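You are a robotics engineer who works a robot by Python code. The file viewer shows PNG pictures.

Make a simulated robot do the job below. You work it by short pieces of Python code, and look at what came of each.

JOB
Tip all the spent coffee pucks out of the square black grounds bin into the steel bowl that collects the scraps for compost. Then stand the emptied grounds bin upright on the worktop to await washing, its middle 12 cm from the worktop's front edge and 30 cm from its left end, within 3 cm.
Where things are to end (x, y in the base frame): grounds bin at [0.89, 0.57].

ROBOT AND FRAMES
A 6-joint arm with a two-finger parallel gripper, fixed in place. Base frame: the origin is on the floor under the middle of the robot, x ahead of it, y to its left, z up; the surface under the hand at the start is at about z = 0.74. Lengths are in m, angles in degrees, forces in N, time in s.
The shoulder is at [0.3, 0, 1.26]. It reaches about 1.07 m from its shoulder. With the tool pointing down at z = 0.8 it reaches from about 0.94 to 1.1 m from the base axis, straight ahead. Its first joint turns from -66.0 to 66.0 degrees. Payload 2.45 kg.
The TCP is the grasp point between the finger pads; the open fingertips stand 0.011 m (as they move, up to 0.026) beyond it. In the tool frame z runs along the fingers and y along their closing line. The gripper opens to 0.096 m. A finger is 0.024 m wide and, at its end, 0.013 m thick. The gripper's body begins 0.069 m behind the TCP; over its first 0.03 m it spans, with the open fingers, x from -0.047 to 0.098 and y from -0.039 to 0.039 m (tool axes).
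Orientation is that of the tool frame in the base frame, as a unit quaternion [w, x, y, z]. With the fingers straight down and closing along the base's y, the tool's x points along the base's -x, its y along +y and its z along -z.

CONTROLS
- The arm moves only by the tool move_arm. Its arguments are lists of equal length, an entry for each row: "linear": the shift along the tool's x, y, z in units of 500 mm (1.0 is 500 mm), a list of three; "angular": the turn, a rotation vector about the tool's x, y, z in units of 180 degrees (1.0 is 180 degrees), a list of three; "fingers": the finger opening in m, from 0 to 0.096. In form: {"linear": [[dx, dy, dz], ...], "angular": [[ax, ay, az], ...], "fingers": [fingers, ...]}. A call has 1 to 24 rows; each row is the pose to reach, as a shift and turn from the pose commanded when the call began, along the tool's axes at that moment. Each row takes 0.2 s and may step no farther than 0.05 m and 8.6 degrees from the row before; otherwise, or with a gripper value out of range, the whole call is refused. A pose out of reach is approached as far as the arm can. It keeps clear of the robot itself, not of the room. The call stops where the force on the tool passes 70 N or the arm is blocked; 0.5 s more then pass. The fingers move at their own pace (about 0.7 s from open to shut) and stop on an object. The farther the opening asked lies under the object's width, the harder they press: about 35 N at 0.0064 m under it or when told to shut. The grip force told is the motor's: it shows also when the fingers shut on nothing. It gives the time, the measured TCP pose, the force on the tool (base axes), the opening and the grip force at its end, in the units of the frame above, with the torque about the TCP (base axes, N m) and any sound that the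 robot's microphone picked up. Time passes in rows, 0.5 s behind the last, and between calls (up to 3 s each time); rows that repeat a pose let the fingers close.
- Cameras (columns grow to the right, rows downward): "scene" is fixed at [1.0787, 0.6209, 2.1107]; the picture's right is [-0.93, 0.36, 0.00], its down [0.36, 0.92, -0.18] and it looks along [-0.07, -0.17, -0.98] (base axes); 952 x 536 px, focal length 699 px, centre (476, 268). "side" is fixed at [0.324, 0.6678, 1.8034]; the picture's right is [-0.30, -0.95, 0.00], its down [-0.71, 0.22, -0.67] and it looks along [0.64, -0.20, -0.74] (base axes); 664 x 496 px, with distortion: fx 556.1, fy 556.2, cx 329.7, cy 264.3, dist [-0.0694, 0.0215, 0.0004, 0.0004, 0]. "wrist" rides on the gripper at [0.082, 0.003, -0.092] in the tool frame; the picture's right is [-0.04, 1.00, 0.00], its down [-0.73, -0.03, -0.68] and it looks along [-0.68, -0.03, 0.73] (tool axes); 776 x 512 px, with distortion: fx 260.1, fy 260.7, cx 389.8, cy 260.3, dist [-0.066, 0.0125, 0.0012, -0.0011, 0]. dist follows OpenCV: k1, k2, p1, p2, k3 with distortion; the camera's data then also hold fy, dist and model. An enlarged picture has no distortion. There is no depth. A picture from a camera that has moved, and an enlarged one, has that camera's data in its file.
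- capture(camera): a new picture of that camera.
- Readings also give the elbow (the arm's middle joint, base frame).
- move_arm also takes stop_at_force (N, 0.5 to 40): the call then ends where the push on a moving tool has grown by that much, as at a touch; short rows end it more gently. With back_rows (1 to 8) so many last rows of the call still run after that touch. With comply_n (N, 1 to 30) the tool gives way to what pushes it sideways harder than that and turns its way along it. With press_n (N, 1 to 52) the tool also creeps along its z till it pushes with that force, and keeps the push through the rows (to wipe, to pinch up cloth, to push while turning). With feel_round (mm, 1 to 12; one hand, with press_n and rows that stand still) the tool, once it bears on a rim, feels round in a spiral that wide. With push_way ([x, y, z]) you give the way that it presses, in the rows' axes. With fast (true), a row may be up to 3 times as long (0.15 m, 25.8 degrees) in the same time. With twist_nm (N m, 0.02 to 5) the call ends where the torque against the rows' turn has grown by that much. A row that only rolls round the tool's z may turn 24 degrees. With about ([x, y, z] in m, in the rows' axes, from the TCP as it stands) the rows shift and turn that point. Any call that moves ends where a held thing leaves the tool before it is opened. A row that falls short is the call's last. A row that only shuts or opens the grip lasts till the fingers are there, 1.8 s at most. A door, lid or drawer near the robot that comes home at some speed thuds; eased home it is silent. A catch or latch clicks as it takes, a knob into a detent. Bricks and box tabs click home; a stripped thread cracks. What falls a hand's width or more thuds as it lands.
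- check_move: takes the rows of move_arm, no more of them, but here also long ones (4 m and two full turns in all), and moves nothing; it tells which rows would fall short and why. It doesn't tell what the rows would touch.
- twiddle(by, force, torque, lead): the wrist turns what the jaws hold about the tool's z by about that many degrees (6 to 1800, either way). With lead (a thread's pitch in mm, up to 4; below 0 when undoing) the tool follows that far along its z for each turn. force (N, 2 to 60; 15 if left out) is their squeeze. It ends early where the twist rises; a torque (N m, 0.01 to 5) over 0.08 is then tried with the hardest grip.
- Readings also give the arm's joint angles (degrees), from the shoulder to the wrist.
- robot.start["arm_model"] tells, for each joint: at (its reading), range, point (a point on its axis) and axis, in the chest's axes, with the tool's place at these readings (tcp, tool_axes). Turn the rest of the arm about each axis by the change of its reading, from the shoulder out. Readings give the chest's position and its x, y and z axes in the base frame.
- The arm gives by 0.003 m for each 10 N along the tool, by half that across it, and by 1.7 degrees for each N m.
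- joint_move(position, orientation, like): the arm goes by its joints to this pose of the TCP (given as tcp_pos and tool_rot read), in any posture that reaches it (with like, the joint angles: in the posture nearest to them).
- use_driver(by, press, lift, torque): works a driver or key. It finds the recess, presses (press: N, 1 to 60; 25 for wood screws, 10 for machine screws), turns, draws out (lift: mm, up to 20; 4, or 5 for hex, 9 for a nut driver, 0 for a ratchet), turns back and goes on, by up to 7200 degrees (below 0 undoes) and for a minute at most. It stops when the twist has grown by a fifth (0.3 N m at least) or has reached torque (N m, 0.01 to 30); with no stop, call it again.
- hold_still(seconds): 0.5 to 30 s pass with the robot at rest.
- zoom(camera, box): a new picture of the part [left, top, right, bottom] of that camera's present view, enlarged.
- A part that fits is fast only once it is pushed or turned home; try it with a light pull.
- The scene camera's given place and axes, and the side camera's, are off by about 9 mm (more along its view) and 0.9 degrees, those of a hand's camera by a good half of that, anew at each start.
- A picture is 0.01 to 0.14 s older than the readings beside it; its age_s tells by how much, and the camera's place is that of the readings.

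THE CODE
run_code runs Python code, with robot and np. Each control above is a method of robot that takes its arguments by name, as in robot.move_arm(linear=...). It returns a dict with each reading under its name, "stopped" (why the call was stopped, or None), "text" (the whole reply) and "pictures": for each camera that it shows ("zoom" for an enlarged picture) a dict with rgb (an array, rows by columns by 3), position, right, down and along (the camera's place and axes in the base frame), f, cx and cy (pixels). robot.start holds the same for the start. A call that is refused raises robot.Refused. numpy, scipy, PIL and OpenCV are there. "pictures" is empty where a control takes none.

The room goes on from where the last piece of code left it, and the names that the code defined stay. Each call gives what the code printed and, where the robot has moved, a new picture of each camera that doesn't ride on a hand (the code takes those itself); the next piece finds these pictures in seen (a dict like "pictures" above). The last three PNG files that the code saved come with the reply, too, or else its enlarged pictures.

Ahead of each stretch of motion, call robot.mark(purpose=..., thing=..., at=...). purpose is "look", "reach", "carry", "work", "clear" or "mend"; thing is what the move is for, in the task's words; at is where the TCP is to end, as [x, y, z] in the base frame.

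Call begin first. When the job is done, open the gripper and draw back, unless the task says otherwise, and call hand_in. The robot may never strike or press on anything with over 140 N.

Request:
begin()

```text
The code runs in /workdir/runs/start0.
clock: 0.0
tcp_pos: [1.023, -0.0248, 0.8838]
tool_rot: [-0.001, 0.0, 1.0, 0.0]
ft_force: [0.7, -0.1, -0.1]
torque: [0.03, -0.01, -0.01]
grip_width: 0.0958
gripper_force: 0.0
joint angles: [2.0, 45.6, 0.0, 69.5, 0.0, -115.0, -2.0]
elbow: [0.645, -0.0157, 0.9808]
chest position: [0.3032, -0.0005, 1.2592]
chest axes: [[1.0, 0.0, -0.0021], [0.0, 1.0, -0.0001], [0.0021, 0.0001, 1.0]]
at 0 s; pictures: scene, side
```

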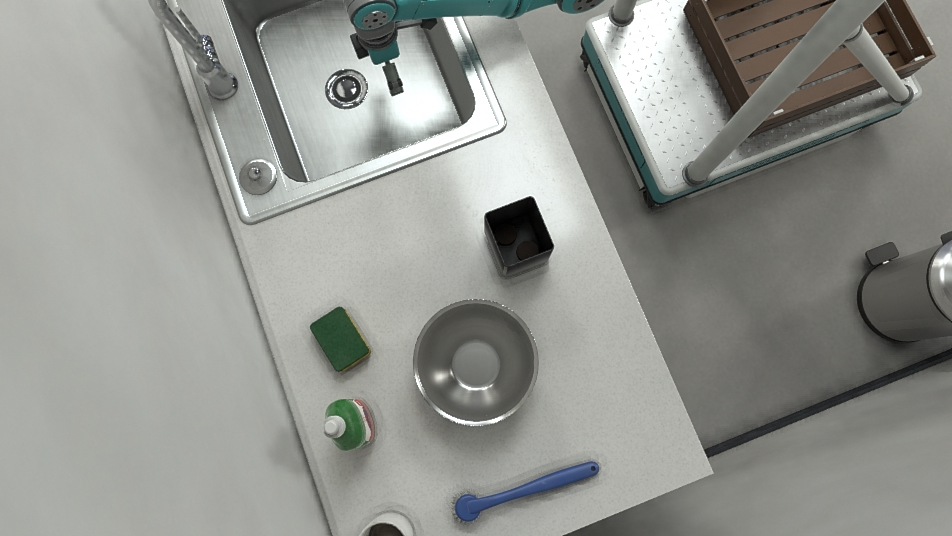

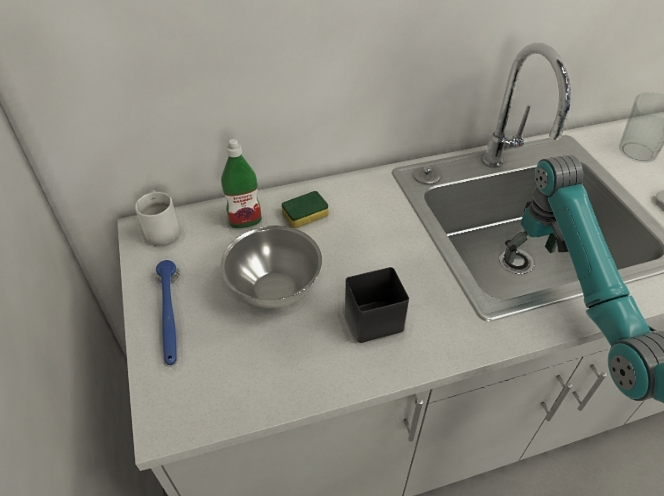

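```python
from PIL import Image
print(robot.start.keys())
print(robot.start['arm_model'])
for k,v in robot.start['pictures'].items():
    print(k,{a:b for a,b in v.items() if a!='rgb'})
z1=robot.zoom(camera='scene',box=[460,180,580,290])
z2=robot.zoom(camera='side',box=[325,255,430,355])
print(z1['text'])
for z,n in((z1,'z1'),(z2,'z2')):
    p=z['pictures']['zoom']; print({a:b for a,b in p.items() if a!='rgb'},p['rgb'].shape)
    Image.fromarray(p['rgb']).save(n+'.png')
w=robot.capture(camera='wrist')
Image.fromarray(w['pictures']['wrist']['rgb']).save('w.png')
print({a:b for a,b in w['pictures']['wrist'].items() if a!='rgb'})
```

```text
dict_keys(['stopped', 'text', 'clock', 'tcp_pos', 'tool_rot', 'ft_force', 'torque', 'grip_width', 'gripper_force', 'joint angles', 'elbow', 'chest position', 'chest axes', 'pictures', 'arm_model'])
{'at': [1.99, 45.57, 0.0, 69.48, 0.0, -114.99, -1.98], 'range': [[-64.0, 64.0], [-84.0, 124.0], [0.0, 0.0], [2.0, 147.0], [-164.0, 164.0], [-115.0, 115.0], [-172.0, 172.0]], 'point': [[-0.0028, -0.0001, 0.101], [-0.0026, -0.0001, 0.001], [0.0929, -0.0034, -0.0923], [0.3445, -0.0121, -0.2806], [0.4762, -0.0167, -0.264], [0.719, -0.0251, -0.1499], [0.7192, -0.0251, -0.2199]], 'axis': [[0.0021, 0.0001, -1.0], [-0.0346, -0.9994, -0.0001], [0.0, 0.0, 0.0], [-0.0346, -0.9994, -0.0001], [0.9045, -0.0314, 0.4253], [-0.0346, -0.9994, -0.0001], [0.0032, 0.0, -1.0]], 'slides': [False, False, False, False, False, False, False], 'tcp': [0.7197, -0.0251, -0.3715], 'tool_axes': [[-1.0, 0.0001, -0.0032], [0.0001, 1.0, 0.0], [0.0032, 0.0, -1.0]]}
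scene {'position': array([1.0787, 0.6209, 2.1107]), 'right': array([-0.9318,  0.363 ,  0.    ]), 'down': array([ 0.357 ,  0.9162, -0.1822]), 'along': array([-0.0661, -0.1698, -0.9833]), 'f': 698.9, 'cx': 476.0, 'cy': 268.0, 'age_s': 0.04}
wrist {'position': array([ 0.9423, -0.0207,  0.976 ]), 'right': array([4.070e-02, 9.992e-01, 3.000e-04]), 'down': array([ 0.7342, -0.0302,  0.6783]), 'along': array([ 0.6777, -0.0273, -0.7348]), 'f': 260.1, 'cx': 389.8, 'cy': 260.3, 'fy': 260.7, 'dist': array([-0.066 ,  0.0125,  0.0012, -0.0011,  0.    ]), 'model': 'radial', 'age_s': 0.034}
side {'position': array([0.324 , 0.6678, 1.8034]), 'right': array([-0.3002, -0.9539,  0.    ]), 'down': array([-0.7094,  0.2233, -0.6686]), 'along': array([ 0.6377, -0.2007, -0.7437]), 'f': 556.1, 'cx': 329.7, 'cy': 264.3, 'fy': 556.2, 'dist': array([-0.0694,  0.0215,  0.0004,  0.0004,  0.    ]), 'model': 'radial', 'age_s': 0.096}
4.87 times; it has an f, cx and cy of its own
{'position': array([1.0787, 0.6209, 2.1107]), 'right': array([-0.9318,  0.363 ,  0.    ]), 'down': array([ 0.357 ,  0.9162, -0.1822]), 'along': array([-0.0661, -0.1698, -0.9833]), 'f': 3405.6, 'cx': 261.6, 'cy': 428.8, 'age_s': 0.04} (536, 952, 3)
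{'position': array([0.324 , 0.6678, 1.8034]), 'right': array([-0.3002, -0.9539,  0.    ]), 'down': array([-0.7094,  0.2233, -0.6686]), 'along': array([ 0.6377, -0.2007, -0.7437]), 'f': 2758.4, 'cx': 93.8, 'cy': 46.3, 'age_s': 0.096} (498, 664, 3)
{'position': array([ 0.9423, -0.0207,  0.976 ]), 'right': array([4.070e-02, 9.992e-01, 3.000e-04]), 'down': array([ 0.7342, -0.0302,  0.6783]), 'along': array([ 0.6777, -0.0273, -0.7348]), 'f': 260.1, 'cx': 389.8, 'cy': 260.3, 'fy': 260.7, 'dist': array([-0.066 ,  0.0125,  0.0012, -0.0011,  0.    ]), 'model': 'radial', 'age_s': 0.034}
at 0 s; pictures: z1.png, z2.png, w.png
```

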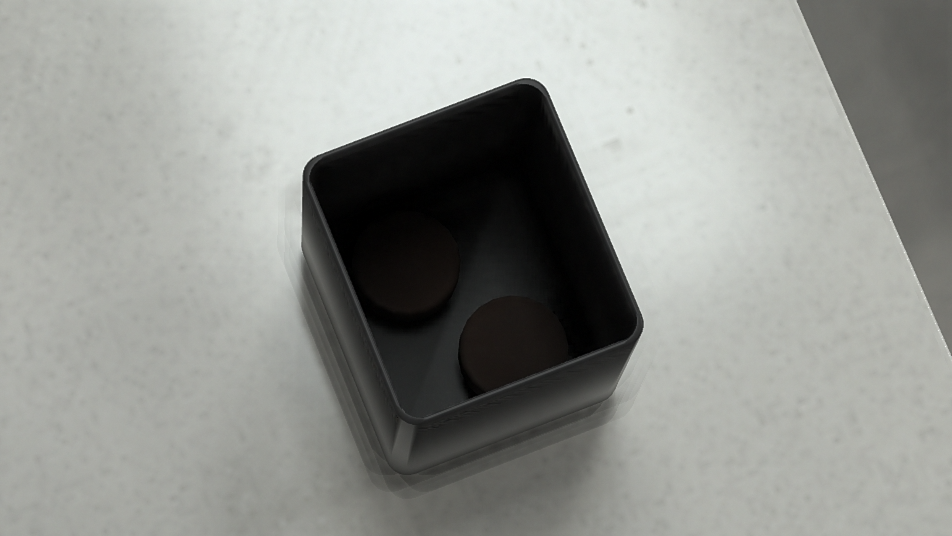

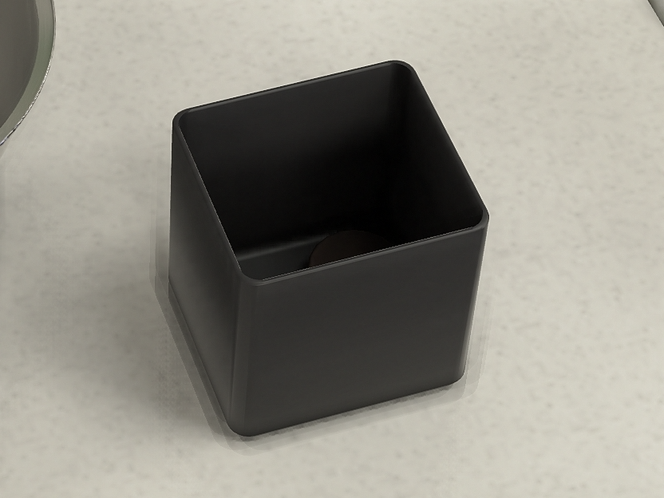

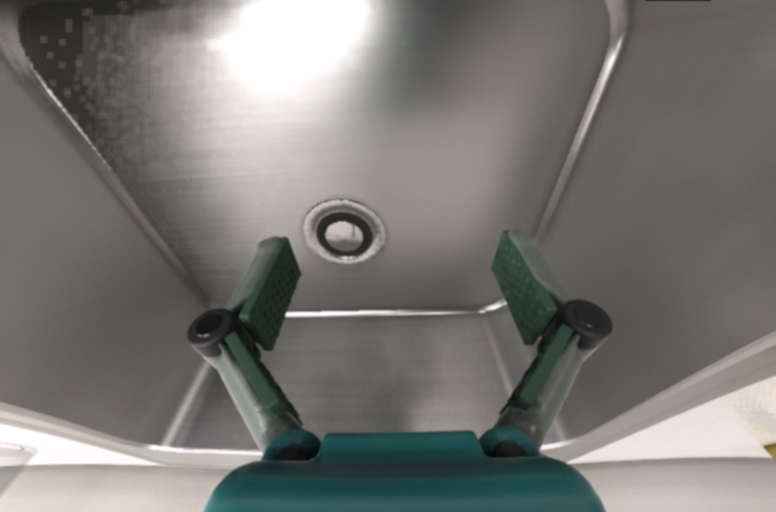

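```python
import cv2
def ray(p,uv):
    u,v=uv
    if 'dist' in p and p['dist'] is not None:
        K=np.array([[p['f'],0,p['cx']],[0,p.get('fy',p['f']),p['cy']],[0,0,1.]])
        x,y=cv2.undistortPoints(np.array([[[u,v]]],float),K,np.array(p['dist'],float))[0,0]
    else:
        x=(u-p['cx'])/p['f'];y=(v-p['cy'])/p['f']
    d=x*np.array(p['right'])+y*np.array(p['down'])+np.array(p['along'])
    return np.array(p['position'],float),d/np.linalg.norm(d)
def tri(*rs):
    A=np.zeros((3,3));b=np.zeros(3)
    for o,d in rs:
        M=np.eye(3)-np.outer(d,d);A+=M;b+=M@o
    X=np.linalg.solve(A,b)
    return X,[np.linalg.norm(np.cross(X-o,d)) for o,d in rs]
def onz(p,uv,z):
    o,d=ray(p,uv);return o+d*(z-o[2])/d[2]
def proj(p,X):
    X=np.atleast_2d(X)-p['position']
    c=np.stack([X@p['right'],X@p['down'],X@p['along']],1)
    K=np.array([[p['f'],0,p['cx']],[0,p.get('fy',p['f']),p['cy']],[0,0,1.]])
    return cv2.projectPoints(c,np.zeros(3),np.zeros(3),K,np.array(p.get('dist',np.zeros(5)),float))[0][:,0]
np.set_printoptions(precision=4,suppress=True)
P1=z1['pictures']['zoom'];P2=z2['pictures']['zoom']
S=robot.start['pictures']['scene'];D=robot.start['pictures']['side']
for n,a,b in [('near-right(-x,-y)',(533,79),(489,216)),('far-right',(306,162),(404,61)),('far-left',(408,422),(174,116)),('near-left',(642,333),(249,286))]:
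    print(n,tri(ray(P1,a),ray(P2,b)))
print('table corner',tri(ray(S,(713,473)),ray(D,(136,463))))
print('sink corner',tri(ray(S,(505,130)),ray(D,(486,319))),tri(ray(S,(243,222)),ray(D,(393,170))))
print('brush hole',tri(ray(S,(594,467)),ray(D,(170,358))))
print('drain',tri(ray(S,(346,89)),ray(D,(516,261))))
z3=robot.zoom(camera='scene',box=[395,285,560,440])
z4=robot.zoom(camera='side',box=[205,210,340,320])
for z,n in((z3,'z3'),(z4,'z4')):
    p=z['pictures']['zoom']; Image.fromarray(p['rgb']).save(n+'.png')
g=(255*(P1['rgb']/255.)**0.45).astype(np.uint8);Image.fromarray(g).save('g.png')
```

```text
near-right(-x,-y) (array([0.8766, 0.3489, 1.0163]), [np.float64(0.005350339064708037), np.float64(0.005350339064707977)])
far-right (array([0.9576, 0.3485, 1.0143]), [np.float64(0.00438972678270422), np.float64(0.004389726782704321)])
far-left (array([0.9586, 0.4416, 1.0135]), [np.float64(0.00508616476602907), np.float64(0.0050861647660291765)])
near-left (array([0.8755, 0.4416, 1.0128]), [np.float64(0.005320440528364609), np.float64(0.005320440528364744)])
table corner (array([0.7604, 0.8697, 0.9196]), [np.float64(0.006164857393212994), np.float64(0.006164857393212896)])
sink corner (array([0.8543, 0.1865, 0.9139]), [np.float64(0.0100258533829497), np.float64(0.010025853382949632)]) (array([1.3515, 0.1804, 0.9086]), [np.float64(0.0056916825401391235), np.float64(0.00569168254013905)])
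brush hole (array([0.9399, 0.7889, 0.9306]), [np.float64(0.005664136573117605), np.float64(0.0056641365731175085)])
drain (array([ 1.1001, -0.0767,  0.741 ]), [np.float64(0.006842814772735081), np.float64(0.006842814772734969)])
at 0 s; pictures: z3.png, z4.png, g.png
```

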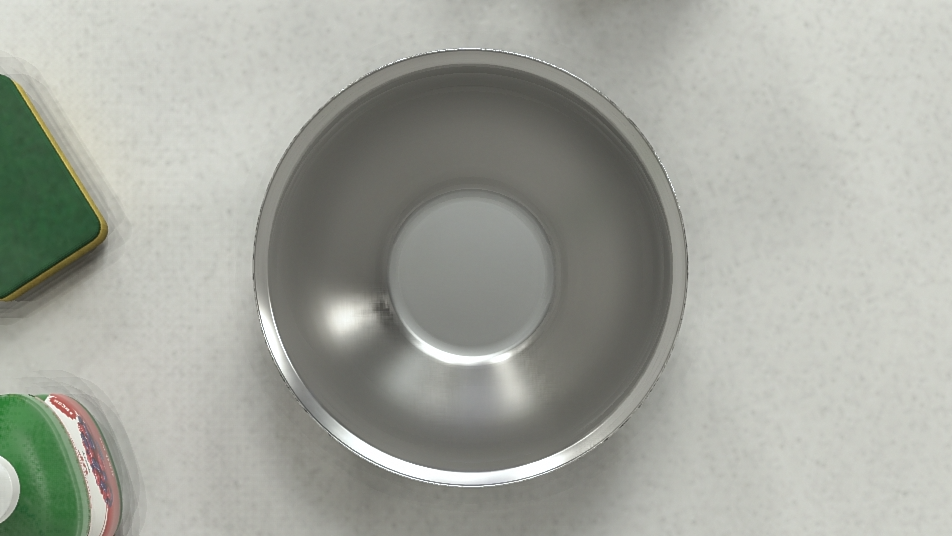

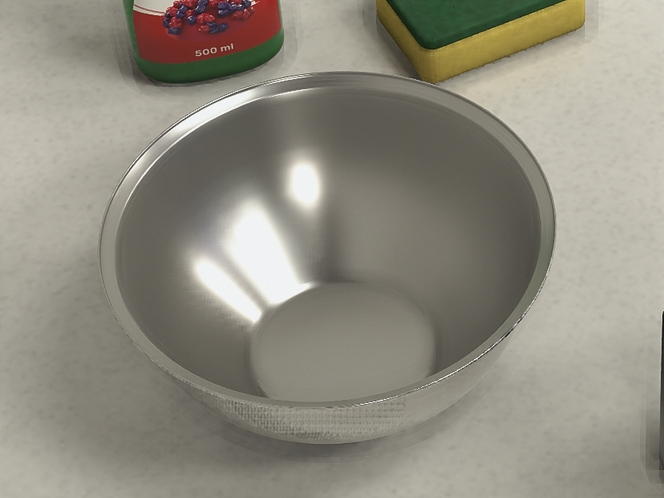

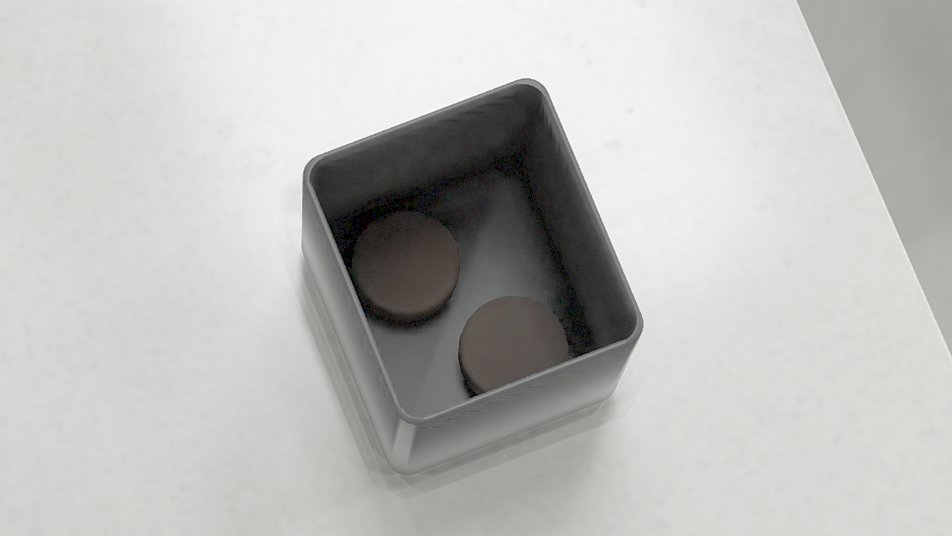

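```python
from scipy.optimize import least_squares
P3=z3['pictures']['zoom'];P4=z4['pictures']['zoom']
r3=[(470,47),(253,268),(688,266),(471,487),(318,112),(624,112),(316,421),(626,421)]
r4=[(98,250),(556,228),(340,71),(318,408),(150,143),(500,131),(165,361),(490,349)]
def f(q):
    r=[]
    for P,pts in((P3,r3),(P4,r4)):
        for uv in pts:
            X=onz(P,uv,q[2]);r.append(np.hypot(X[0]-q[0],X[1]-q[1])-q[3])
    return r
s=least_squares(f,[1.04,.58,1.0,.1]);print('bowl rim',s.x,np.abs(s.fun).max())
print('bowl floor',tri(ray(P3,(471,277)),ray(P4,(343,348))))
for z in(0.90,0.91,0.92):
    print(z,'front edge scene',onz(S,(713,473),z),onz(S,(520,28),z),'side',onz(D,(136,463),z),onz(D,(600,340),z))
print('bin bottom corners',tri(ray(P1,(608,398)),ray(P2,(240,435))))
zs=[robot.zoom(camera='scene',box=[330,0,450,110]),robot.zoom(camera='side',box=[480,150,620,290]),robot.zoom(camera='scene',box=[300,0,640,130])]
for i,z in enumerate(zs):
    Image.fromarray(z['pictures']['zoom']['rgb']).save(f'a{i}.png')
```

```text
bowl rim [1.0578 0.5626 0.9987 0.0987] 0.006843751093659381
bowl floor (array([1.0584, 0.5633, 0.9173]), [np.float64(0.0073233730528554485), np.float64(0.007323373052855666)])
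0.9 front edge scene [0.7548 0.8802 0.9   ] [0.7534 0.014  0.9   ] side [0.7695 0.8677 0.9   ] [ 0.7468 -0.0248  0.9   ]
0.91 front edge scene [0.7575 0.878  0.91  ] [0.7561 0.019  0.91  ] side [0.7646 0.8655 0.91  ] [ 0.7421 -0.0172  0.91  ]
0.92 front edge scene [0.7601 0.8759 0.92  ] [0.7588 0.024  0.92  ] side [0.7596 0.8633 0.92  ] [ 0.7375 -0.0095  0.92  ]
bin bottom corners (array([0.8776, 0.4419, 0.915 ]), [np.float64(0.007033982220310422), np.float64(0.007033982220310329)])
at 0 s; pictures: a0.png, a1.png, a2.png
```

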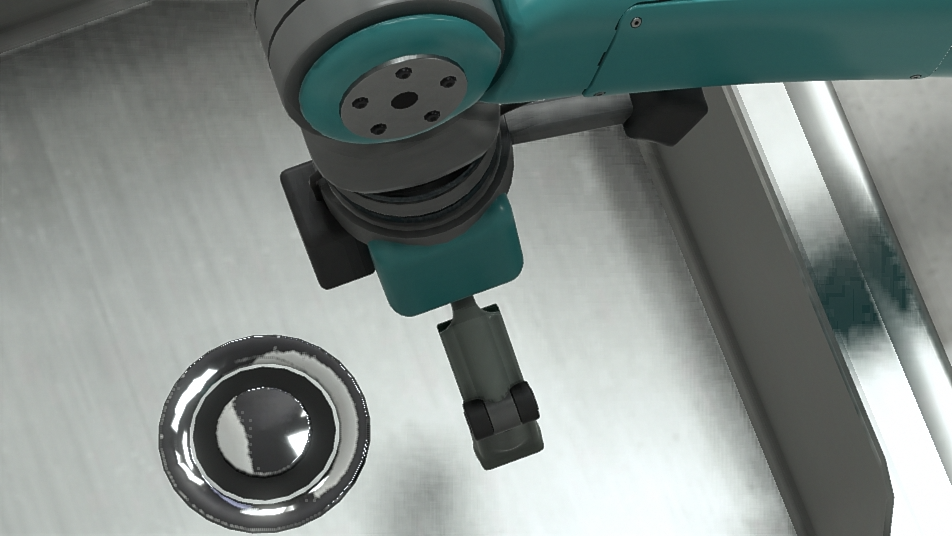

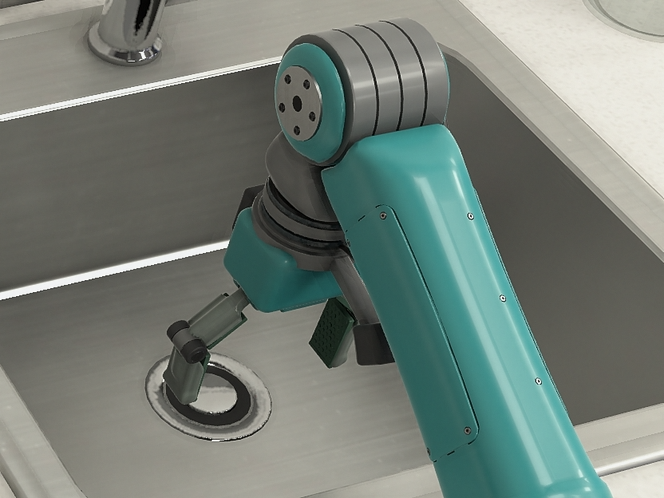

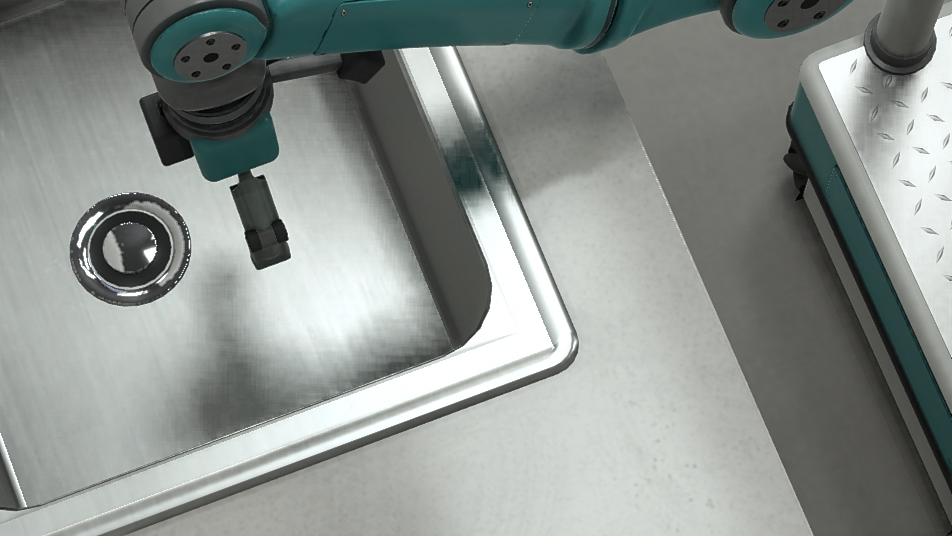

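```python
from scipy.spatial.transform import Rotation as Rot, Slerp
A0=zs[0]['pictures']['zoom'];A1=zs[1]['pictures']['zoom'];A2=zs[2]['pictures']['zoom']
AM=robot.start['arm_model'];CP=np.array(robot.start['chest position']);CA=np.array(robot.start['chest axes']).T
def q2R(q): return Rot.from_quat([q[1],q[2],q[3],q[0]]).as_matrix()
def fk(q,full=False):
    R=np.eye(3);t=np.zeros(3);Ts=[]
    for i in range(7):
        ax=np.array(AM['axis'][i]);p=np.array(AM['point'][i])
        if np.linalg.norm(ax)>0:
            Ri=Rot.from_rotvec(ax/np.linalg.norm(ax)*np.radians(q[i]-AM['at'][i])).as_matrix()
            t=t+R@(p-Ri@p);R=R@Ri
        Ts.append((CA@R,CP+CA@t))
    pos=Ts[-1][0]@np.array(AM['tcp'])+Ts[-1][1];Rt=Ts[-1][0]@np.array(AM['tool_axes']).T
    return (pos,Rt,Ts) if full else (pos,Rt)
q0=np.array(AM['at']);print(fk(q0))
Wc=CP+CA@np.array(AM['point'][5]);Wax=-np.array(AM['axis'][5]);print(Wc,Wax)
print('hub',tri(ray(A0,(404,100)),ray(A1,(297,104))))
print('fingertip outer',tri(ray(A0,(514,460)),ray(A1,(178,398))))
print('drain',tri(ray(A0,(265,433)),ray(A1,(208,396))))
W0=w['pictures']['wrist']
print('drain wrist',onz(W0,(344.5,231),0.74))
def adj(p,e):
    R=Rot.from_rotvec(e[3:]).as_matrix();q=dict(p)
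    q['position']=p['position']+e[:3]
    for k in('right','down','along'):q[k]=R@p[k]
    return q
pairs=[(P1,(533,79),P2,(489,216)),(P1,(306,162),P2,(404,61)),(P1,(408,422),P2,(174,116)),(P1,(642,333),P2,(249,286)),
 (S,(713,473),D,(136,463)),(S,(594,467),D,(170,358)),(A0,(265,433),A1,(208,396)),(P3,(471,277),P4,(343,348)),(A0,(404,100),A1,(297,104)),(A0,(514,460),A1,(178,398))]
def res(x,show=False):
    e1,e2=x[:6],x[6:12];r=list(e1[:3]/.006)+list(e2[:3]/.006)+list(e1[3:]/.009)+list(e2[3:]/.009);Xs=[]
    for a,ua,b,ub in pairs:
        ra,rb=ray(adj(a,e1),ua),ray(adj(b,e2),ub);X,_=tri(ra,rb);Xs.append(X)
        n=np.cross(ra[1],rb[1]);n/=np.linalg.norm(n);r.append((ra[0]-rb[0])@n/.0015)
    h=Xs[8]-Wc;h=h-(h@Wax)*Wax;r+=[h[0]/.002,h[2]/.002]
    r+=list((Xs[9]-np.array([1.023,-.0248+.059,.8838-.008]))/np.array([.002,.003,.004]))
    r+=list((Xs[4][:2]-[.77,.87])/.005)
    r.append((Xs[4][2]-Xs[7][2]+.002)/.002)
    zt=np.mean([X[2] for X in Xs[:4]]);r+=[(X[2]-zt)/.002 for X in Xs[:4]]
    zt=Xs[4][2]
    r.append((onz(adj(A2,e1),(611,63),zt)[0]-Xs[4][0])/.003)
    r.append((onz(adj(S,e1),(565,535),zt)[1]-Xs[4][1])/.002)
    if show: print(np.array(Xs));print(np.round(r,1))
    return r
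s=least_squares(res,np.zeros(12),x_scale=.01);res(s.x,True);E1,E2=s.x[:6],s.x[6:];print(E1,E2)
def f(q):
    r=[]
    for P,pts in((adj(P3,E1),r3),(adj(P4,E2),r4)):
        for uv in pts:
            X=onz(P,uv,q[2]);r.append(np.hypot(X[0]-q[0],X[1]-q[1])-q[3])
    return r
s=least_squares(f,[1.04,.58,1.0,.1]);print('bowl rim',s.x,np.abs(s.fun).max())
```

```text
(array([ 1.0221, -0.0256,  0.8862]), array([[-1.    ,  0.0001,  0.0011],
       [ 0.0001,  1.    , -0.0001],
       [-0.0011, -0.0001, -1.    ]]))
[ 1.0219 -0.0256  1.1078] [0.0346 0.9994 0.0001]
hub (array([1.0136, 0.0176, 1.1061]), [np.float64(0.005059116403925039), np.float64(0.005059116403925116)])
fingertip outer (array([1.0099, 0.0334, 0.8692]), [np.float64(0.007317856840668931), np.float64(0.00731785684066871)])
drain (array([ 1.0986, -0.0765,  0.7419]), [np.float64(0.007224713841753726), np.float64(0.007224713841753687)])
drain wrist [ 1.1133 -0.0784  0.74  ]
[[ 0.8869  0.3491  1.0177]
 [ 0.9678  0.3492  1.0168]
 [ 0.9685  0.4423  1.0161]
 [ 0.8854  0.4418  1.0143]
 [ 0.7694  0.8697  0.9202]
 [ 0.949   0.7894  0.9334]
 [ 1.1114 -0.0741  0.7465]
 [ 1.0682  0.5644  0.9213]
 [ 1.0242  0.0186  1.1088]
 [ 1.0219  0.0348  0.8723]]
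[ 0.5  0.1  0.1  0.2 -0.3 -0.2 -0.5 -0.6  0.2  0.7 -1.   0.6 -0.2  1.2
  0.4 -0.1  0.1  1.   0.4 -1.4  0.1 -1.1  0.4  0.5 -0.6  0.2 -0.9 -0.1
 -0.1  0.4  0.7  0.3 -0.1 -1.  -0.7  0.8]
[ 0.0029  0.0005  0.0006 -0.0048 -0.0052  0.0016] [ 0.0012 -0.0021 -0.0014  0.0061 -0.009   0.0056]
bowl rim [1.0672 0.5638 1.0024 0.0988] 0.0037875034567789456
at 0 s; pictures: none, as the robot has not moved
```

```python
zw=robot.zoom(camera='wrist',box=[170,200,630,500]);PW=zw['pictures']['zoom'];Image.fromarray(PW['rgb']).save('zw.png')
T0=np.array(robot.start['tcp_pos']);R0=q2R(robot.start['tool_rot'])
def ony(p,uv,y,T,R):
    o,d=ray(p,uv);o=R.T@(o-T);d=R.T@d;return o+d*(y-o[1])/d[1]
for uv in[(505,231),(492,263),(557,312),(530,343)]:print(ony(W0,uv,.048,T0,R0))
for uv in[(288,238),(301,272),(240,318),(272,349)]:print(ony(W0,uv,-.048,T0,R0))
idx=[0,1,3,4,5,6];lo=np.array([AM['range'][i][0] for i in idx]);hi=np.array([AM['range'][i][1] for i in idx])
def ik(p,R,qi):
    def f(x):
        q=np.zeros(7);q[idx]=x;a,b=fk(q)
        return np.r_[(a-p)*1000,Rot.from_matrix(R.T@b).as_rotvec()*200]
    s=least_squares(f,np.clip(np.array(qi)[idx],lo+1e-3,hi-1e-3),bounds=(lo,hi));q=np.zeros(7);q[idx]=s.x
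    return q,np.linalg.norm(s.fun)
def Rg(a,yaw=0):
    s,c=np.sin(np.radians(a)),np.cos(np.radians(a))
    return Rot.from_euler('z',yaw,degrees=True).as_matrix()@np.array([[0,c,s],[1,0,0],[0,s,-c]]).T
def armpts(q):
    _,_,Ts=fk(q,True)
    e=Ts[3][0]@np.array(AM['point'][3])+Ts[3][1]
    f0=np.array(AM['point'][4]);ax=np.array(AM['axis'][4]);wv=np.array(AM['point'][5])
    F=[Ts[3][0]@(wv-ax*t)+Ts[3][1] for t in np.linspace(0,.39,40)]
    return e,np.array(F)
def fclear(q):
    e,F=armpts(q);d=np.hypot(np.maximum(0.77-F[:,0],0),np.maximum(F[:,2]-.92,0));return d.min()
for a in(50,55,60,65):
  for p in([.927,.368,.975],[.89,.542,.975]):
    for qi in([-15,50,0,80,60,-90,0],[-15,50,0,80,-120,90,0]):
        q,e=ik(np.array(p),Rg(a),qi);print(a,p,q.round(0),round(e,2),armpts(q)[0],round(fclear(q),3))
```

```text
[ 0.0176  0.048  -0.0084]
[-0.0026  0.048  -0.0058]
[ 0.0212  0.048  -0.0505]
[ 0.0009  0.048  -0.0485]
[ 0.0064 -0.048   0.0064]
[-0.0169 -0.048   0.0064]
[ 0.0122 -0.048  -0.0435]
[-0.0147 -0.048  -0.04  ]
50 [0.927, 0.368, 0.975] [-18.  38.   0.  86.  48. -99. 126.] 0.0 [0.5918 0.0918 0.9337] 0.072
50 [0.927, 0.368, 0.975] [ -18.   38.    0.   86. -132.   99.  -54.] 0.0 [0.5917 0.0918 0.9337] 0.072
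50 [0.89, 0.542, 0.975] [-32.  43.   0.  76.  40. -87. 132.] 0.0 [0.5817 0.1772 0.9614] 0.099
50 [0.89, 0.542, 0.975] [ -32.   43.    0.   76. -140.   87.  -48.] 0.0 [0.5816 0.1772 0.9613] 0.099
55 [0.927, 0.368, 0.975] [-17.  36.   0.  86.  52. -96. 125.] 0.0 [0.5859 0.0846 0.9267] 0.066
55 [0.927, 0.368, 0.975] [ -17.   36.    0.   86. -128.   96.  -55.] 0.0 [0.5859 0.0846 0.9266] 0.066
55 [0.89, 0.542, 0.975] [-31.  41.   0.  77.  45. -84. 131.] 0.0 [0.5768 0.1686 0.9519] 0.09
55 [0.89, 0.542, 0.975] [ -31.   41.    0.   77. -135.   84.  -49.] 0.0 [0.5767 0.1686 0.9519] 0.09
60 [0.927, 0.368, 0.975] [-16.  35.   0.  85.  57. -93. 124.] 0.0 [0.58   0.0782 0.9201] 0.059
60 [0.927, 0.368, 0.975] [ -16.   35.    0.   85. -123.   93.  -56.] 0.0 [0.5799 0.0782 0.9201] 0.059
60 [0.89, 0.542, 0.975] [-31.  40.   0.  77.  49. -80. 129.] 0.0 [0.5717 0.1607 0.9433] 0.081
60 [0.89, 0.542, 0.975] [ -31.   40.    0.   77. -131.   80.  -51.] 0.0 [0.5717 0.1607 0.9433] 0.081
65 [0.927, 0.368, 0.975] [-15.  34.   0.  85.  61. -90. 122.] 0.0 [0.574  0.0726 0.914 ] 0.051
65 [0.927, 0.368, 0.975] [ -15.   34.    0.   85. -119.   90.  -58.] 0.0 [0.5739 0.0726 0.914 ] 0.051
65 [0.89, 0.542, 0.975] [-30.  38.   0.  77.  54. -77. 127.] 0.0 [0.5666 0.1536 0.9356] 0.072
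65 [0.89, 0.542, 0.975] [ -30.   38.    0.   77. -126.   77.  -53.] 0.0 [0.5665 0.1536 0.9355] 0.072
at 0 s; pictures: zw.png
```

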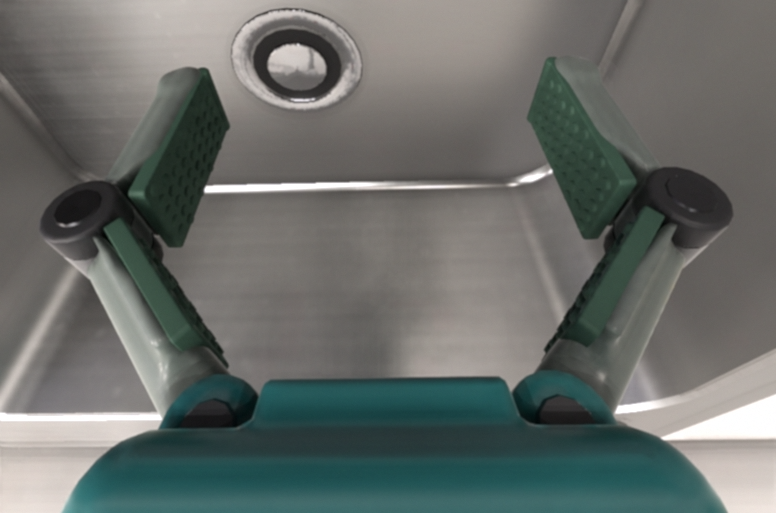

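```python
Sa,Da=adj(S,E1),adj(D,E2)
print('bottle top',tri(ray(Sa,(333,427)),ray(Da,(234,142))))
print('sponge',tri(ray(Sa,(340,338)),ray(Da,(305,204))))
o,d=ray(Da,(556,135));print('spout',o+d*(-0.075-o[1])/d[1])
print('sink inner',onz(Sa,(305,181),.922),onz(Sa,(470,122),.922))
# hand points in tool frame
def box(x,y,z,n=3): return np.array([[a,b,c] for a in np.linspace(*x,n) for b in np.linspace(*y,n) for c in np.linspace(*z,n)])
HAND=np.vstack([box((-.012,.012),(.043,.062),(-.035,.013)),box((-.012,.012),(-.062,-.043),(-.035,.013)),box((-.014,.014),(-.072,.072),(-.05,-.03)),
   box((-.047,.03),(-.04,.04),(-.15,-.069),4),box((.03,.1),(-.039,.039),(-.12,-.069),4),box((-.045,.045),(-.045,.045),(-.265,-.15),4)])
def ease(n):
    t=np.linspace(0,1,n+1)[1:];a=.25;v=1/(1-a)
    return np.where(t<a,v*t*t/(2*a),np.where(t>1-a,1-v*(1-t)**2/(2*a),v*(t-a/2)))
def rows(poses,base):
    T,R=base
    lin=[(R.T@(p-T)/.5).tolist() for p,_ in poses]
    ang=[(Rot.from_matrix(R.T@r).as_rotvec()/np.pi).tolist() for _,r in poses]
    return lin,ang
def steps(poses,base):
    ps=[base]+list(poses)
    return max(np.linalg.norm(a[0]-b[0]) for a,b in zip(ps,ps[1:])),max(np.degrees(Rot.from_matrix(a[1].T@b[1]).magnitude()) for a,b in zip(ps,ps[1:]))
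CMD=(T0.copy(),R0.copy())
RG=Rg(60);G=np.array([.927,.369,.975]);PRE=G-RG[:,2]*.065
qpre,e=ik(PRE,RG,[-15,50,0,80,60,-90,120]);print(qpre,e)
path1=[]
for s_ in ease(20):
    q=q0+(qpre-q0)*s_;q[5]+=4*np.sin(np.pi*s_);p,R=fk(q)
    p=p+(T0-fk(q0)[0])*(1-s_)+np.array([0,0,.025*np.sin(np.pi*s_)])
    path1.append((p,R))
qq=q0
for p,R in path1:
    qq,e=ik(p,R,qq);H=HAND@R.T+p
    out=(H[:,1]>.13)|(H[:,0]<.91)
    print(p,qq.round(0),round(e,1),'hand min z',H[:,2].min().round(3),'over rim',(H[out,2].min().round(3) if out.any() else None),'fore',round(fclear(qq),3))
print(steps(path1,CMD))
l,a=rows(path1,CMD);print(robot.check_move(linear=l,angular=a,fingers=[.096]*len(l))['text'])
```

```text
bottle top (array([1.2815, 0.5815, 1.1416]), [np.float64(0.0017391700142972701), np.float64(0.0017391700142975284)])
sponge (array([1.2627, 0.4436, 0.953 ]), [np.float64(0.0002653940826140603), np.float64(0.000265394082613894)])
spout [ 1.1241 -0.075   1.1263]
sink inner [1.2343 0.1533 0.922 ] [0.9214 0.1565 0.922 ]
[-10.9626  35.6579   0.      89.8583  59.4079 -98.9972 125.9984] 3.5268455980209997e-13
[ 1.0236 -0.0223  0.8844] [   2.   46.    0.   69.    0. -114.   -1.] 0.0 hand min z 0.871 over rim None fore 0.063
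[ 1.0253 -0.0149  0.8863] [   2.   45.    0.   70.    2. -114.    1.] 0.0 hand min z 0.872 over rim None fore 0.063
[ 1.028  -0.0025  0.8897] [   1.   45.    0.   71.    4. -113.    6.] 0.0 hand min z 0.873 over rim None fore 0.063
[1.0311 0.0151 0.8949] [   1.   45.    0.   72.    6. -113.   12.] 0.0 hand min z 0.874 over rim None fore 0.064
[1.0341 0.038  0.9024] [  -0.   45.    0.   73.   10. -111.   20.] 0.0 hand min z 0.877 over rim None fore 0.065
[1.0359 0.0637 0.9113] [  -1.   44.    0.   75.   14. -110.   28.] 0.0 hand min z 0.882 over rim None fore 0.065
[1.0359 0.0893 0.9207] [  -2.   44.    0.   76.   18. -109.   37.] 0.0 hand min z 0.887 over rim 0.923 fore 0.066
[1.0341 0.1146 0.9303] [  -3.   43.    0.   78.   22. -107.   46.] 0.0 hand min z 0.893 over rim 0.935 fore 0.066
[1.0303 0.1396 0.9399] [  -4.   43.    0.   79.   26. -106.   55.] 0.0 hand min z 0.899 over rim 0.946 fore 0.067
[1.0246 0.164  0.9493] [  -5.   42.    0.   81.   30. -105.   63.] 0.0 hand min z 0.905 over rim 0.908 fore 0.067
[1.0169 0.1875 0.9583] [  -5.   41.    0.   82.   34. -104.   72.] 0.0 hand min z 0.913 over rim 0.913 fore 0.067
[1.0073 0.2102 0.9668] [  -6.   41.    0.   83.   38. -103.   81.] 0.0 hand min z 0.922 over rim 0.922 fore 0.068
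[0.9959 0.2317 0.9749] [  -7.   40.    0.   85.   42. -102.   89.] 0.0 hand min z 0.932 over rim 0.932 fore 0.068
[0.9829 0.2521 0.9825] [  -8.   39.    0.   86.   46. -101.   97.] 0.0 hand min z 0.943 over rim 0.943 fore 0.068
[0.9685 0.2711 0.9898] [  -9.   38.    0.   87.   50. -101.  106.] 0.0 hand min z 0.955 over rim 0.955 fore 0.068
[0.9543 0.2871 0.9962] [ -10.   37.    0.   88.   53. -100.  113.] 0.0 hand min z 0.967 over rim 0.967 fore 0.068
[0.9427 0.2988 1.0011] [-10.  37.   0.  89.  56. -99. 119.] 0.0 hand min z 0.977 over rim 0.977 fore 0.068
[0.9341 0.3067 1.0046] [-11.  36.   0.  89.  58. -99. 123.] 0.0 hand min z 0.985 over rim 0.985 fore 0.068
[0.9288 0.3112 1.0068] [-11.  36.   0.  90.  59. -99. 125.] 0.0 hand min z 0.989 over rim 0.989 fore 0.068
[0.927  0.3127 1.0075] [-11.  36.   0.  90.  59. -99. 126.] 0.0 hand min z 0.991 over rim 0.991 fore 0.068
(np.float64(0.027282004552432654), np.float64(7.984831291197033))
every row is in reach
at 0 s; pictures: scene, side
```

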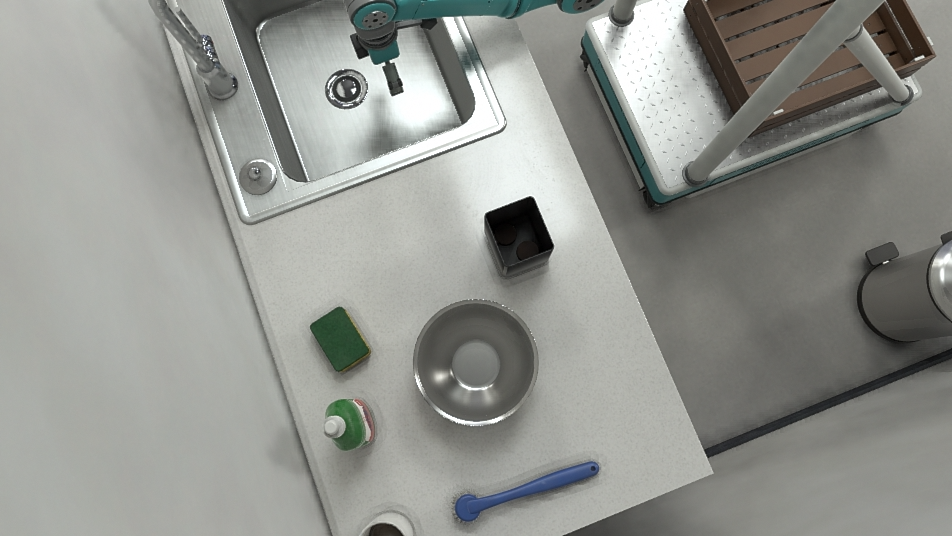

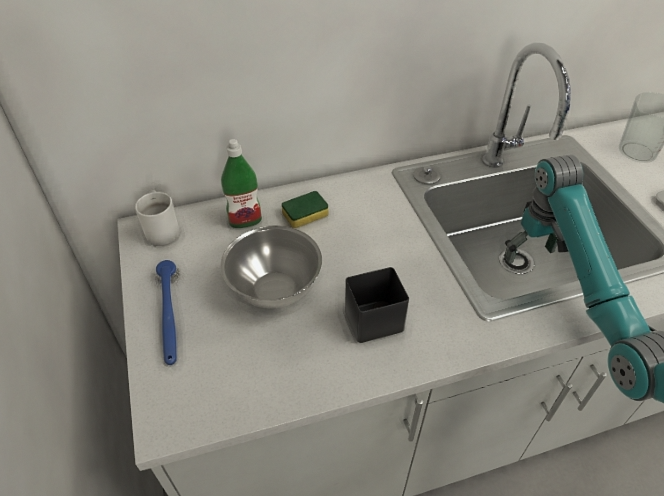

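```python
def dbox(H,lo_,hi_): return np.linalg.norm(np.maximum(np.maximum(np.array(lo_)-H,H-np.array(hi_)),0),axis=1).min()
path1=[]
for s_ in ease(20):
    q=q0+(qpre-q0)*s_;q[5]+=9*np.sin(np.pi*s_);p,R=fk(q)
    p=p+(T0-fk(q0)[0])*(1-s_)+np.array([-.025*np.sin(np.pi*s_),-.022*np.sin(np.pi*s_),.062*np.sin(np.pi*s_)])
    path1.append((p,R))
qq=q0
for p,R in path1:
    qq,e=ik(p,R,qq);H=HAND@R.T+p
    out=(H[:,1]>.13)|(H[:,0]<.93)
    print(p,qq.round(0),round(e,1),'over rim',(H[out,2].min().round(3) if out.any() else None),'bin',dbox(H,[.884,.346,.9],[.97,.445,1.017]).round(3),'wrist',(p-R[:,2]*.2216).round(2))
print(steps(path1,CMD))
# pour
BC=np.array([.927,.3956,.968]);BH=np.array([.0425,.049,.048])
BINb=box((-BH[0],BH[0]),(-BH[1],BH[1]),(-BH[2],BH[2]),7)
BOWL=np.array([1.067,.564,1.002]);BR=.099
def dbowl(H):
    r=np.hypot(H[:,0]-BOWL[0],H[:,1]-BOWL[1]);dz=H[:,2]-BOWL[2]
    return np.where((dz<0)&(r>BR),r-BR,np.hypot(r-BR,dz)).min()
def Rbin(th,psi,beta):
    ax=np.array([-np.sin(np.radians(psi)),np.cos(np.radians(psi)),0])
    return Rot.from_rotvec(ax*np.radians(th)).as_matrix()@Rot.from_euler('z',psi-beta-90,degrees=True).as_matrix()
LIP=np.array([-BH[0],BH[1]-.022,BH[2]])
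for psi,beta in((150,60),(140,60),(160,70)):
    print(psi,beta);qq=qpre
    d=np.array([np.cos(np.radians(psi)),np.sin(np.radians(psi)),0])
    for th in(60,75,90,105,120,135,145):
        Rb=Rbin(th,psi,beta);L=BOWL-.03*d+[0,0,.035];c=L-Rb@LIP
        p=c+Rb@(G-BC);R=Rb@RG;qq,e=ik(p,R,qq);H=HAND@R.T+p;B=BINb@Rb.T+c
        print(th,p,qq.round(0),round(e,1),'hand-bowl %.3f bin-bowl %.3f handz %.3f binz %.3f fore %.3f maxx %.3f'%(dbowl(H),dbowl(B),H[:,2].min(),B[:,2].min(),fclear(qq),max(H[:,0].max(),B[:,0].max())))
```

```text
[ 1.0235 -0.0228  0.8852] [   2.   45.    0.   69.    0. -115.   -1.] 0.0 over rim 0.953 bin 0.3 wrist [ 1.02 -0.02  1.11]
[ 1.0248 -0.0168  0.8894] [   2.   45.    0.   71.    2. -114.    1.] 0.0 over rim 0.955 bin 0.294 wrist [ 1.02 -0.02  1.11]
[ 1.0269 -0.0066  0.8968] [   1.   45.    0.   72.    4. -114.    6.] 0.0 over rim 0.958 bin 0.285 wrist [ 1.01 -0.02  1.12]
[1.0292 0.0081 0.9077] [   1.   45.    0.   75.    7. -113.   12.] 0.0 over rim 0.963 bin 0.273 wrist [ 1.01 -0.01  1.13]
[1.0312 0.0276 0.9222] [   1.   44.    0.   77.   10. -112.   19.] 0.0 over rim 0.972 bin 0.259 wrist [ 1.   -0.01  1.14]
[1.0318 0.0501 0.9385] [   0.   44.    0.   80.   15. -111.   28.] 0.0 over rim 0.983 bin 0.239 wrist [ 0.99 -0.    1.15]
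[1.0308 0.0732 0.9544] [  -0.   43.    0.   83.   19. -110.   38.] 0.0 over rim 0.965 bin 0.214 wrist [0.98 0.01 1.16]
[1.028  0.0969 0.9691] [  -1.   43.    0.   85.   23. -109.   47.] 0.0 over rim 0.977 bin 0.193 wrist [0.97 0.01 1.17]
[1.0235 0.1209 0.9822] [  -2.   42.    0.   86.   27. -108.   56.] 0.0 over rim 0.992 bin 0.176 wrist [0.96 0.02 1.17]
[1.0173 0.1451 0.9932] [  -3.   42.    0.   88.   31. -107.   66.] 0.0 over rim 0.956 bin 0.165 wrist [0.96 0.03 1.17]
[1.0095 0.1694 1.0018] [  -4.   41.    0.   89.   35. -105.   75.] 0.0 over rim 0.954 bin 0.157 wrist [0.95 0.04 1.17]
[1.0002 0.1934 1.0079] [  -5.   40.    0.   90.   39. -104.   83.] 0.0 over rim 0.96 bin 0.137 wrist [0.95 0.05 1.17]
[0.9894 0.2172 1.0116] [  -6.   39.    0.   90.   43. -103.   92.] 0.0 over rim 0.966 bin 0.116 wrist [0.94 0.06 1.16]
[0.9774 0.2403 1.0132] [  -7.   39.    0.   91.   47. -102.  100.] 0.0 over rim 0.972 bin 0.094 wrist [0.94 0.08 1.16]
[0.9642 0.2625 1.0128] [  -8.   38.    0.   91.   50. -101.  108.] 0.0 over rim 0.977 bin 0.069 wrist [0.93 0.09 1.15]
[0.9514 0.2816 1.0114] [  -9.   37.    0.   91.   54. -100.  115.] 0.0 over rim 0.982 bin 0.048 wrist [0.93 0.1  1.14]
[0.941  0.2956 1.0098] [-10.  36.   0.  90.  56. -99. 120.] 0.0 over rim 0.985 bin 0.034 wrist [0.93 0.11 1.13]
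[0.9333 0.3053 1.0085] [-10.  36.   0.  90.  58. -99. 123.] 0.0 over rim 0.988 bin 0.024 wrist [0.93 0.12 1.12]
[0.9286 0.3109 1.0078] [-11.  36.   0.  90.  59. -99. 125.] 0.0 over rim 0.99 bin 0.018 wrist [0.93 0.12 1.12]
[0.927  0.3127 1.0075] [-11.  36.   0.  90.  59. -99. 126.] 0.0 over rim 0.991 bin 0.016 wrist [0.93 0.12 1.12]
(np.float64(0.028072651870069278), np.float64(8.224374629434337))
150 60
60 [1.1387 0.4935 1.0716] [-28.  65.   0.  45.  14. -61.  89.] 0.0 hand-bowl 0.012 bin-bowl 0.003 handz 1.014 binz 0.979 fore 0.173 maxx 1.223
75 [1.129  0.4992 1.0878] [-30.  61.   0.  55.   3. -59.  85.] 0.0 hand-bowl 0.027 bin-bowl 0.008 handz 1.029 binz 1.002 fore 0.155 maxx 1.218
90 [1.1159 0.5067 1.1006] [-33.  56.   0.  61.  -8. -54.  82.] 0.0 hand-bowl 0.040 bin-bowl 0.024 handz 1.038 binz 1.026 fore 0.144 maxx 1.207
105 [1.1004 0.5156 1.1091] [-36.  52.   0.  66. -19. -47.  78.] 0.0 hand-bowl 0.050 bin-bowl 0.041 handz 1.048 binz 1.026 fore 0.137 maxx 1.190
120 [1.0836 0.5254 1.1126] [-38.  49.   0.  68. -31. -39.  77.] 0.0 hand-bowl 0.028 bin-bowl 0.053 handz 1.027 binz 1.027 fore 0.127 maxx 1.179
135 [1.0666 0.5352 1.111 ] [-40.  46.   0.  68. -47. -29.  80.] 0.0 hand-bowl 0.009 bin-bowl 0.060 handz 1.002 binz 1.029 fore 0.113 maxx 1.168
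145 [1.0556 0.5415 1.1071] [-41.  44.   0.  67. -63. -23.  88.] 0.0 hand-bowl 0.004 bin-bowl 0.063 handz 0.983 binz 1.031 fore 0.099 maxx 1.158
140 60
60 [1.1254 0.4822 1.0716] [-30.  61.   0.  55.   4. -64. 102.] 0.0 hand-bowl 0.012 bin-bowl 0.003 handz 1.014 binz 0.979 fore 0.154 maxx 1.217
75 [1.1168 0.4894 1.0878] [-33.  58.   0.  60.  -9. -62.  98.] 0.0 hand-bowl 0.027 bin-bowl 0.008 handz 1.029 binz 1.002 fore 0.151 maxx 1.213
90 [1.1052 0.4991 1.1006] [-36.  56.   0.  63. -21. -58.  94.] 0.0 hand-bowl 0.040 bin-bowl 0.024 handz 1.038 binz 1.026 fore 0.149 maxx 1.203
105 [1.0915 0.5106 1.1091] [-39.  53.   0.  65. -34. -52.  92.] 0.0 hand-bowl 0.050 bin-bowl 0.041 handz 1.048 binz 1.026 fore 0.145 maxx 1.188
120 [1.0766 0.5231 1.1126] [-41.  50.   0.  65. -48. -45.  92.] 0.0 hand-bowl 0.028 bin-bowl 0.053 handz 1.027 binz 1.027 fore 0.138 maxx 1.170
135 [1.0616 0.5357 1.111 ] [-43.  48.   0.  64. -65. -38.  95.] 0.0 hand-bowl 0.009 bin-bowl 0.060 handz 1.002 binz 1.029 fore 0.124 maxx 1.160
145 [1.0519 0.5438 1.1071] [-44.  47.   0.  62. -79. -34. 101.] 0.0 hand-bowl 0.004 bin-bowl 0.063 handz 0.983 binz 1.031 fore 0.109 maxx 1.151
160 70
60 [1.1437 0.498  1.067 ] [-26.  63.   0.  45.  26. -54.  80.] 0.0 hand-bowl 0.006 bin-bowl 0.003 handz 1.007 binz 0.982 fore 0.156 maxx 1.224
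75 [1.1343 0.5014 1.0827] [-28.  58.   0.  55.  19. -50.  75.] 0.0 hand-bowl 0.018 bin-bowl 0.011 handz 1.020 binz 1.005 fore 0.134 maxx 1.217
90 [1.1215 0.506  1.0953] [-30.  53.   0.  62.  12. -44.  68.] 0.0 hand-bowl 0.032 bin-bowl 0.028 handz 1.031 binz 1.029 fore 0.121 maxx 1.202
105 [1.106  0.5117 1.1039] [-32.  49.   0.  67.   7. -36.  61.] 0.0 hand-bowl 0.037 bin-bowl 0.044 handz 1.038 binz 1.030 fore 0.110 maxx 1.191
120 [1.0889 0.5179 1.108 ] [-33.  46.   0.  69.   3. -26.  51.] 0.0 hand-bowl 0.017 bin-bowl 0.056 handz 1.019 binz 1.030 fore 0.099 maxx 1.184
135 [1.0715 0.5242 1.1072] [-34.  43.   0.  70.   6. -14.  37.] 0.0 hand-bowl 0.008 bin-bowl 0.060 handz 0.991 binz 1.032 fore 0.084 maxx 1.171
145 [1.0602 0.5284 1.104 ] [-34.  41.   0.  69.  23.  -7.  11.] 0.0 hand-bowl 0.003 bin-bowl 0.057 handz 0.973 binz 1.033 fore 0.072 maxx 1.160
at 0 s; pictures: none, as the robot has not moved
```

```python
def go(poses,fingers,**kw):
    global CMD,last
    l,a=rows(poses,CMD)
    if np.isscalar(fingers):fingers=[fingers]*len(l)
    last=robot.move_arm(linear=l,angular=a,fingers=list(fingers),**kw);print(last['text'])
    CMD=poses[-1] if not last['stopped'] else (np.array(last['tcp_pos']),q2R(last['tool_rot']))
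    return last
def save(p,n,g=1.): Image.fromarray((255*(p['rgb']/255.)**g).astype(np.uint8)).save(n)
robot.mark(purpose='reach',thing='grounds bin',at=G.tolist())
go(path1,.096)
W1=robot.capture(camera='wrist')['pictures']['wrist'];save(W1,'w1.png',.7)
B1=robot.zoom(camera='scene',box=[440,140,590,290])['pictures']['zoom'];save(B1,'b1.png',.7)
W1z=robot.zoom(camera='wrist',box=[170,70,630,380])['pictures']['zoom'];save(W1z,'w1z.png',.7)
```

```text
clock: 4.5
tcp_pos: [0.928, 0.3126, 1.0065]
tool_rot: [-0.353, 0.611, 0.613, 0.355]
ft_force: [0.0, 0.3, -1.0]
torque: [0.01, -0.01, -0.03]
grip_width: 0.0958
gripper_force: 0.0
joint angles: [-10.9, 35.6, 0.0, 90.2, 59.6, -99.1, 125.9]
elbow: [0.5847, 0.0543, 0.9223]
joints allow a turn about the tool's z of: [40.0, -290.0]
chest position: [0.3031, -0.0001, 1.2592]
chest axes: [[1.0, 0.0, -0.002], [0.0, 1.0, -0.0004], [0.002, 0.0004, 1.0]]
at 4 s; pictures: scene, side, w1.png, b1.png, w1z.png
```

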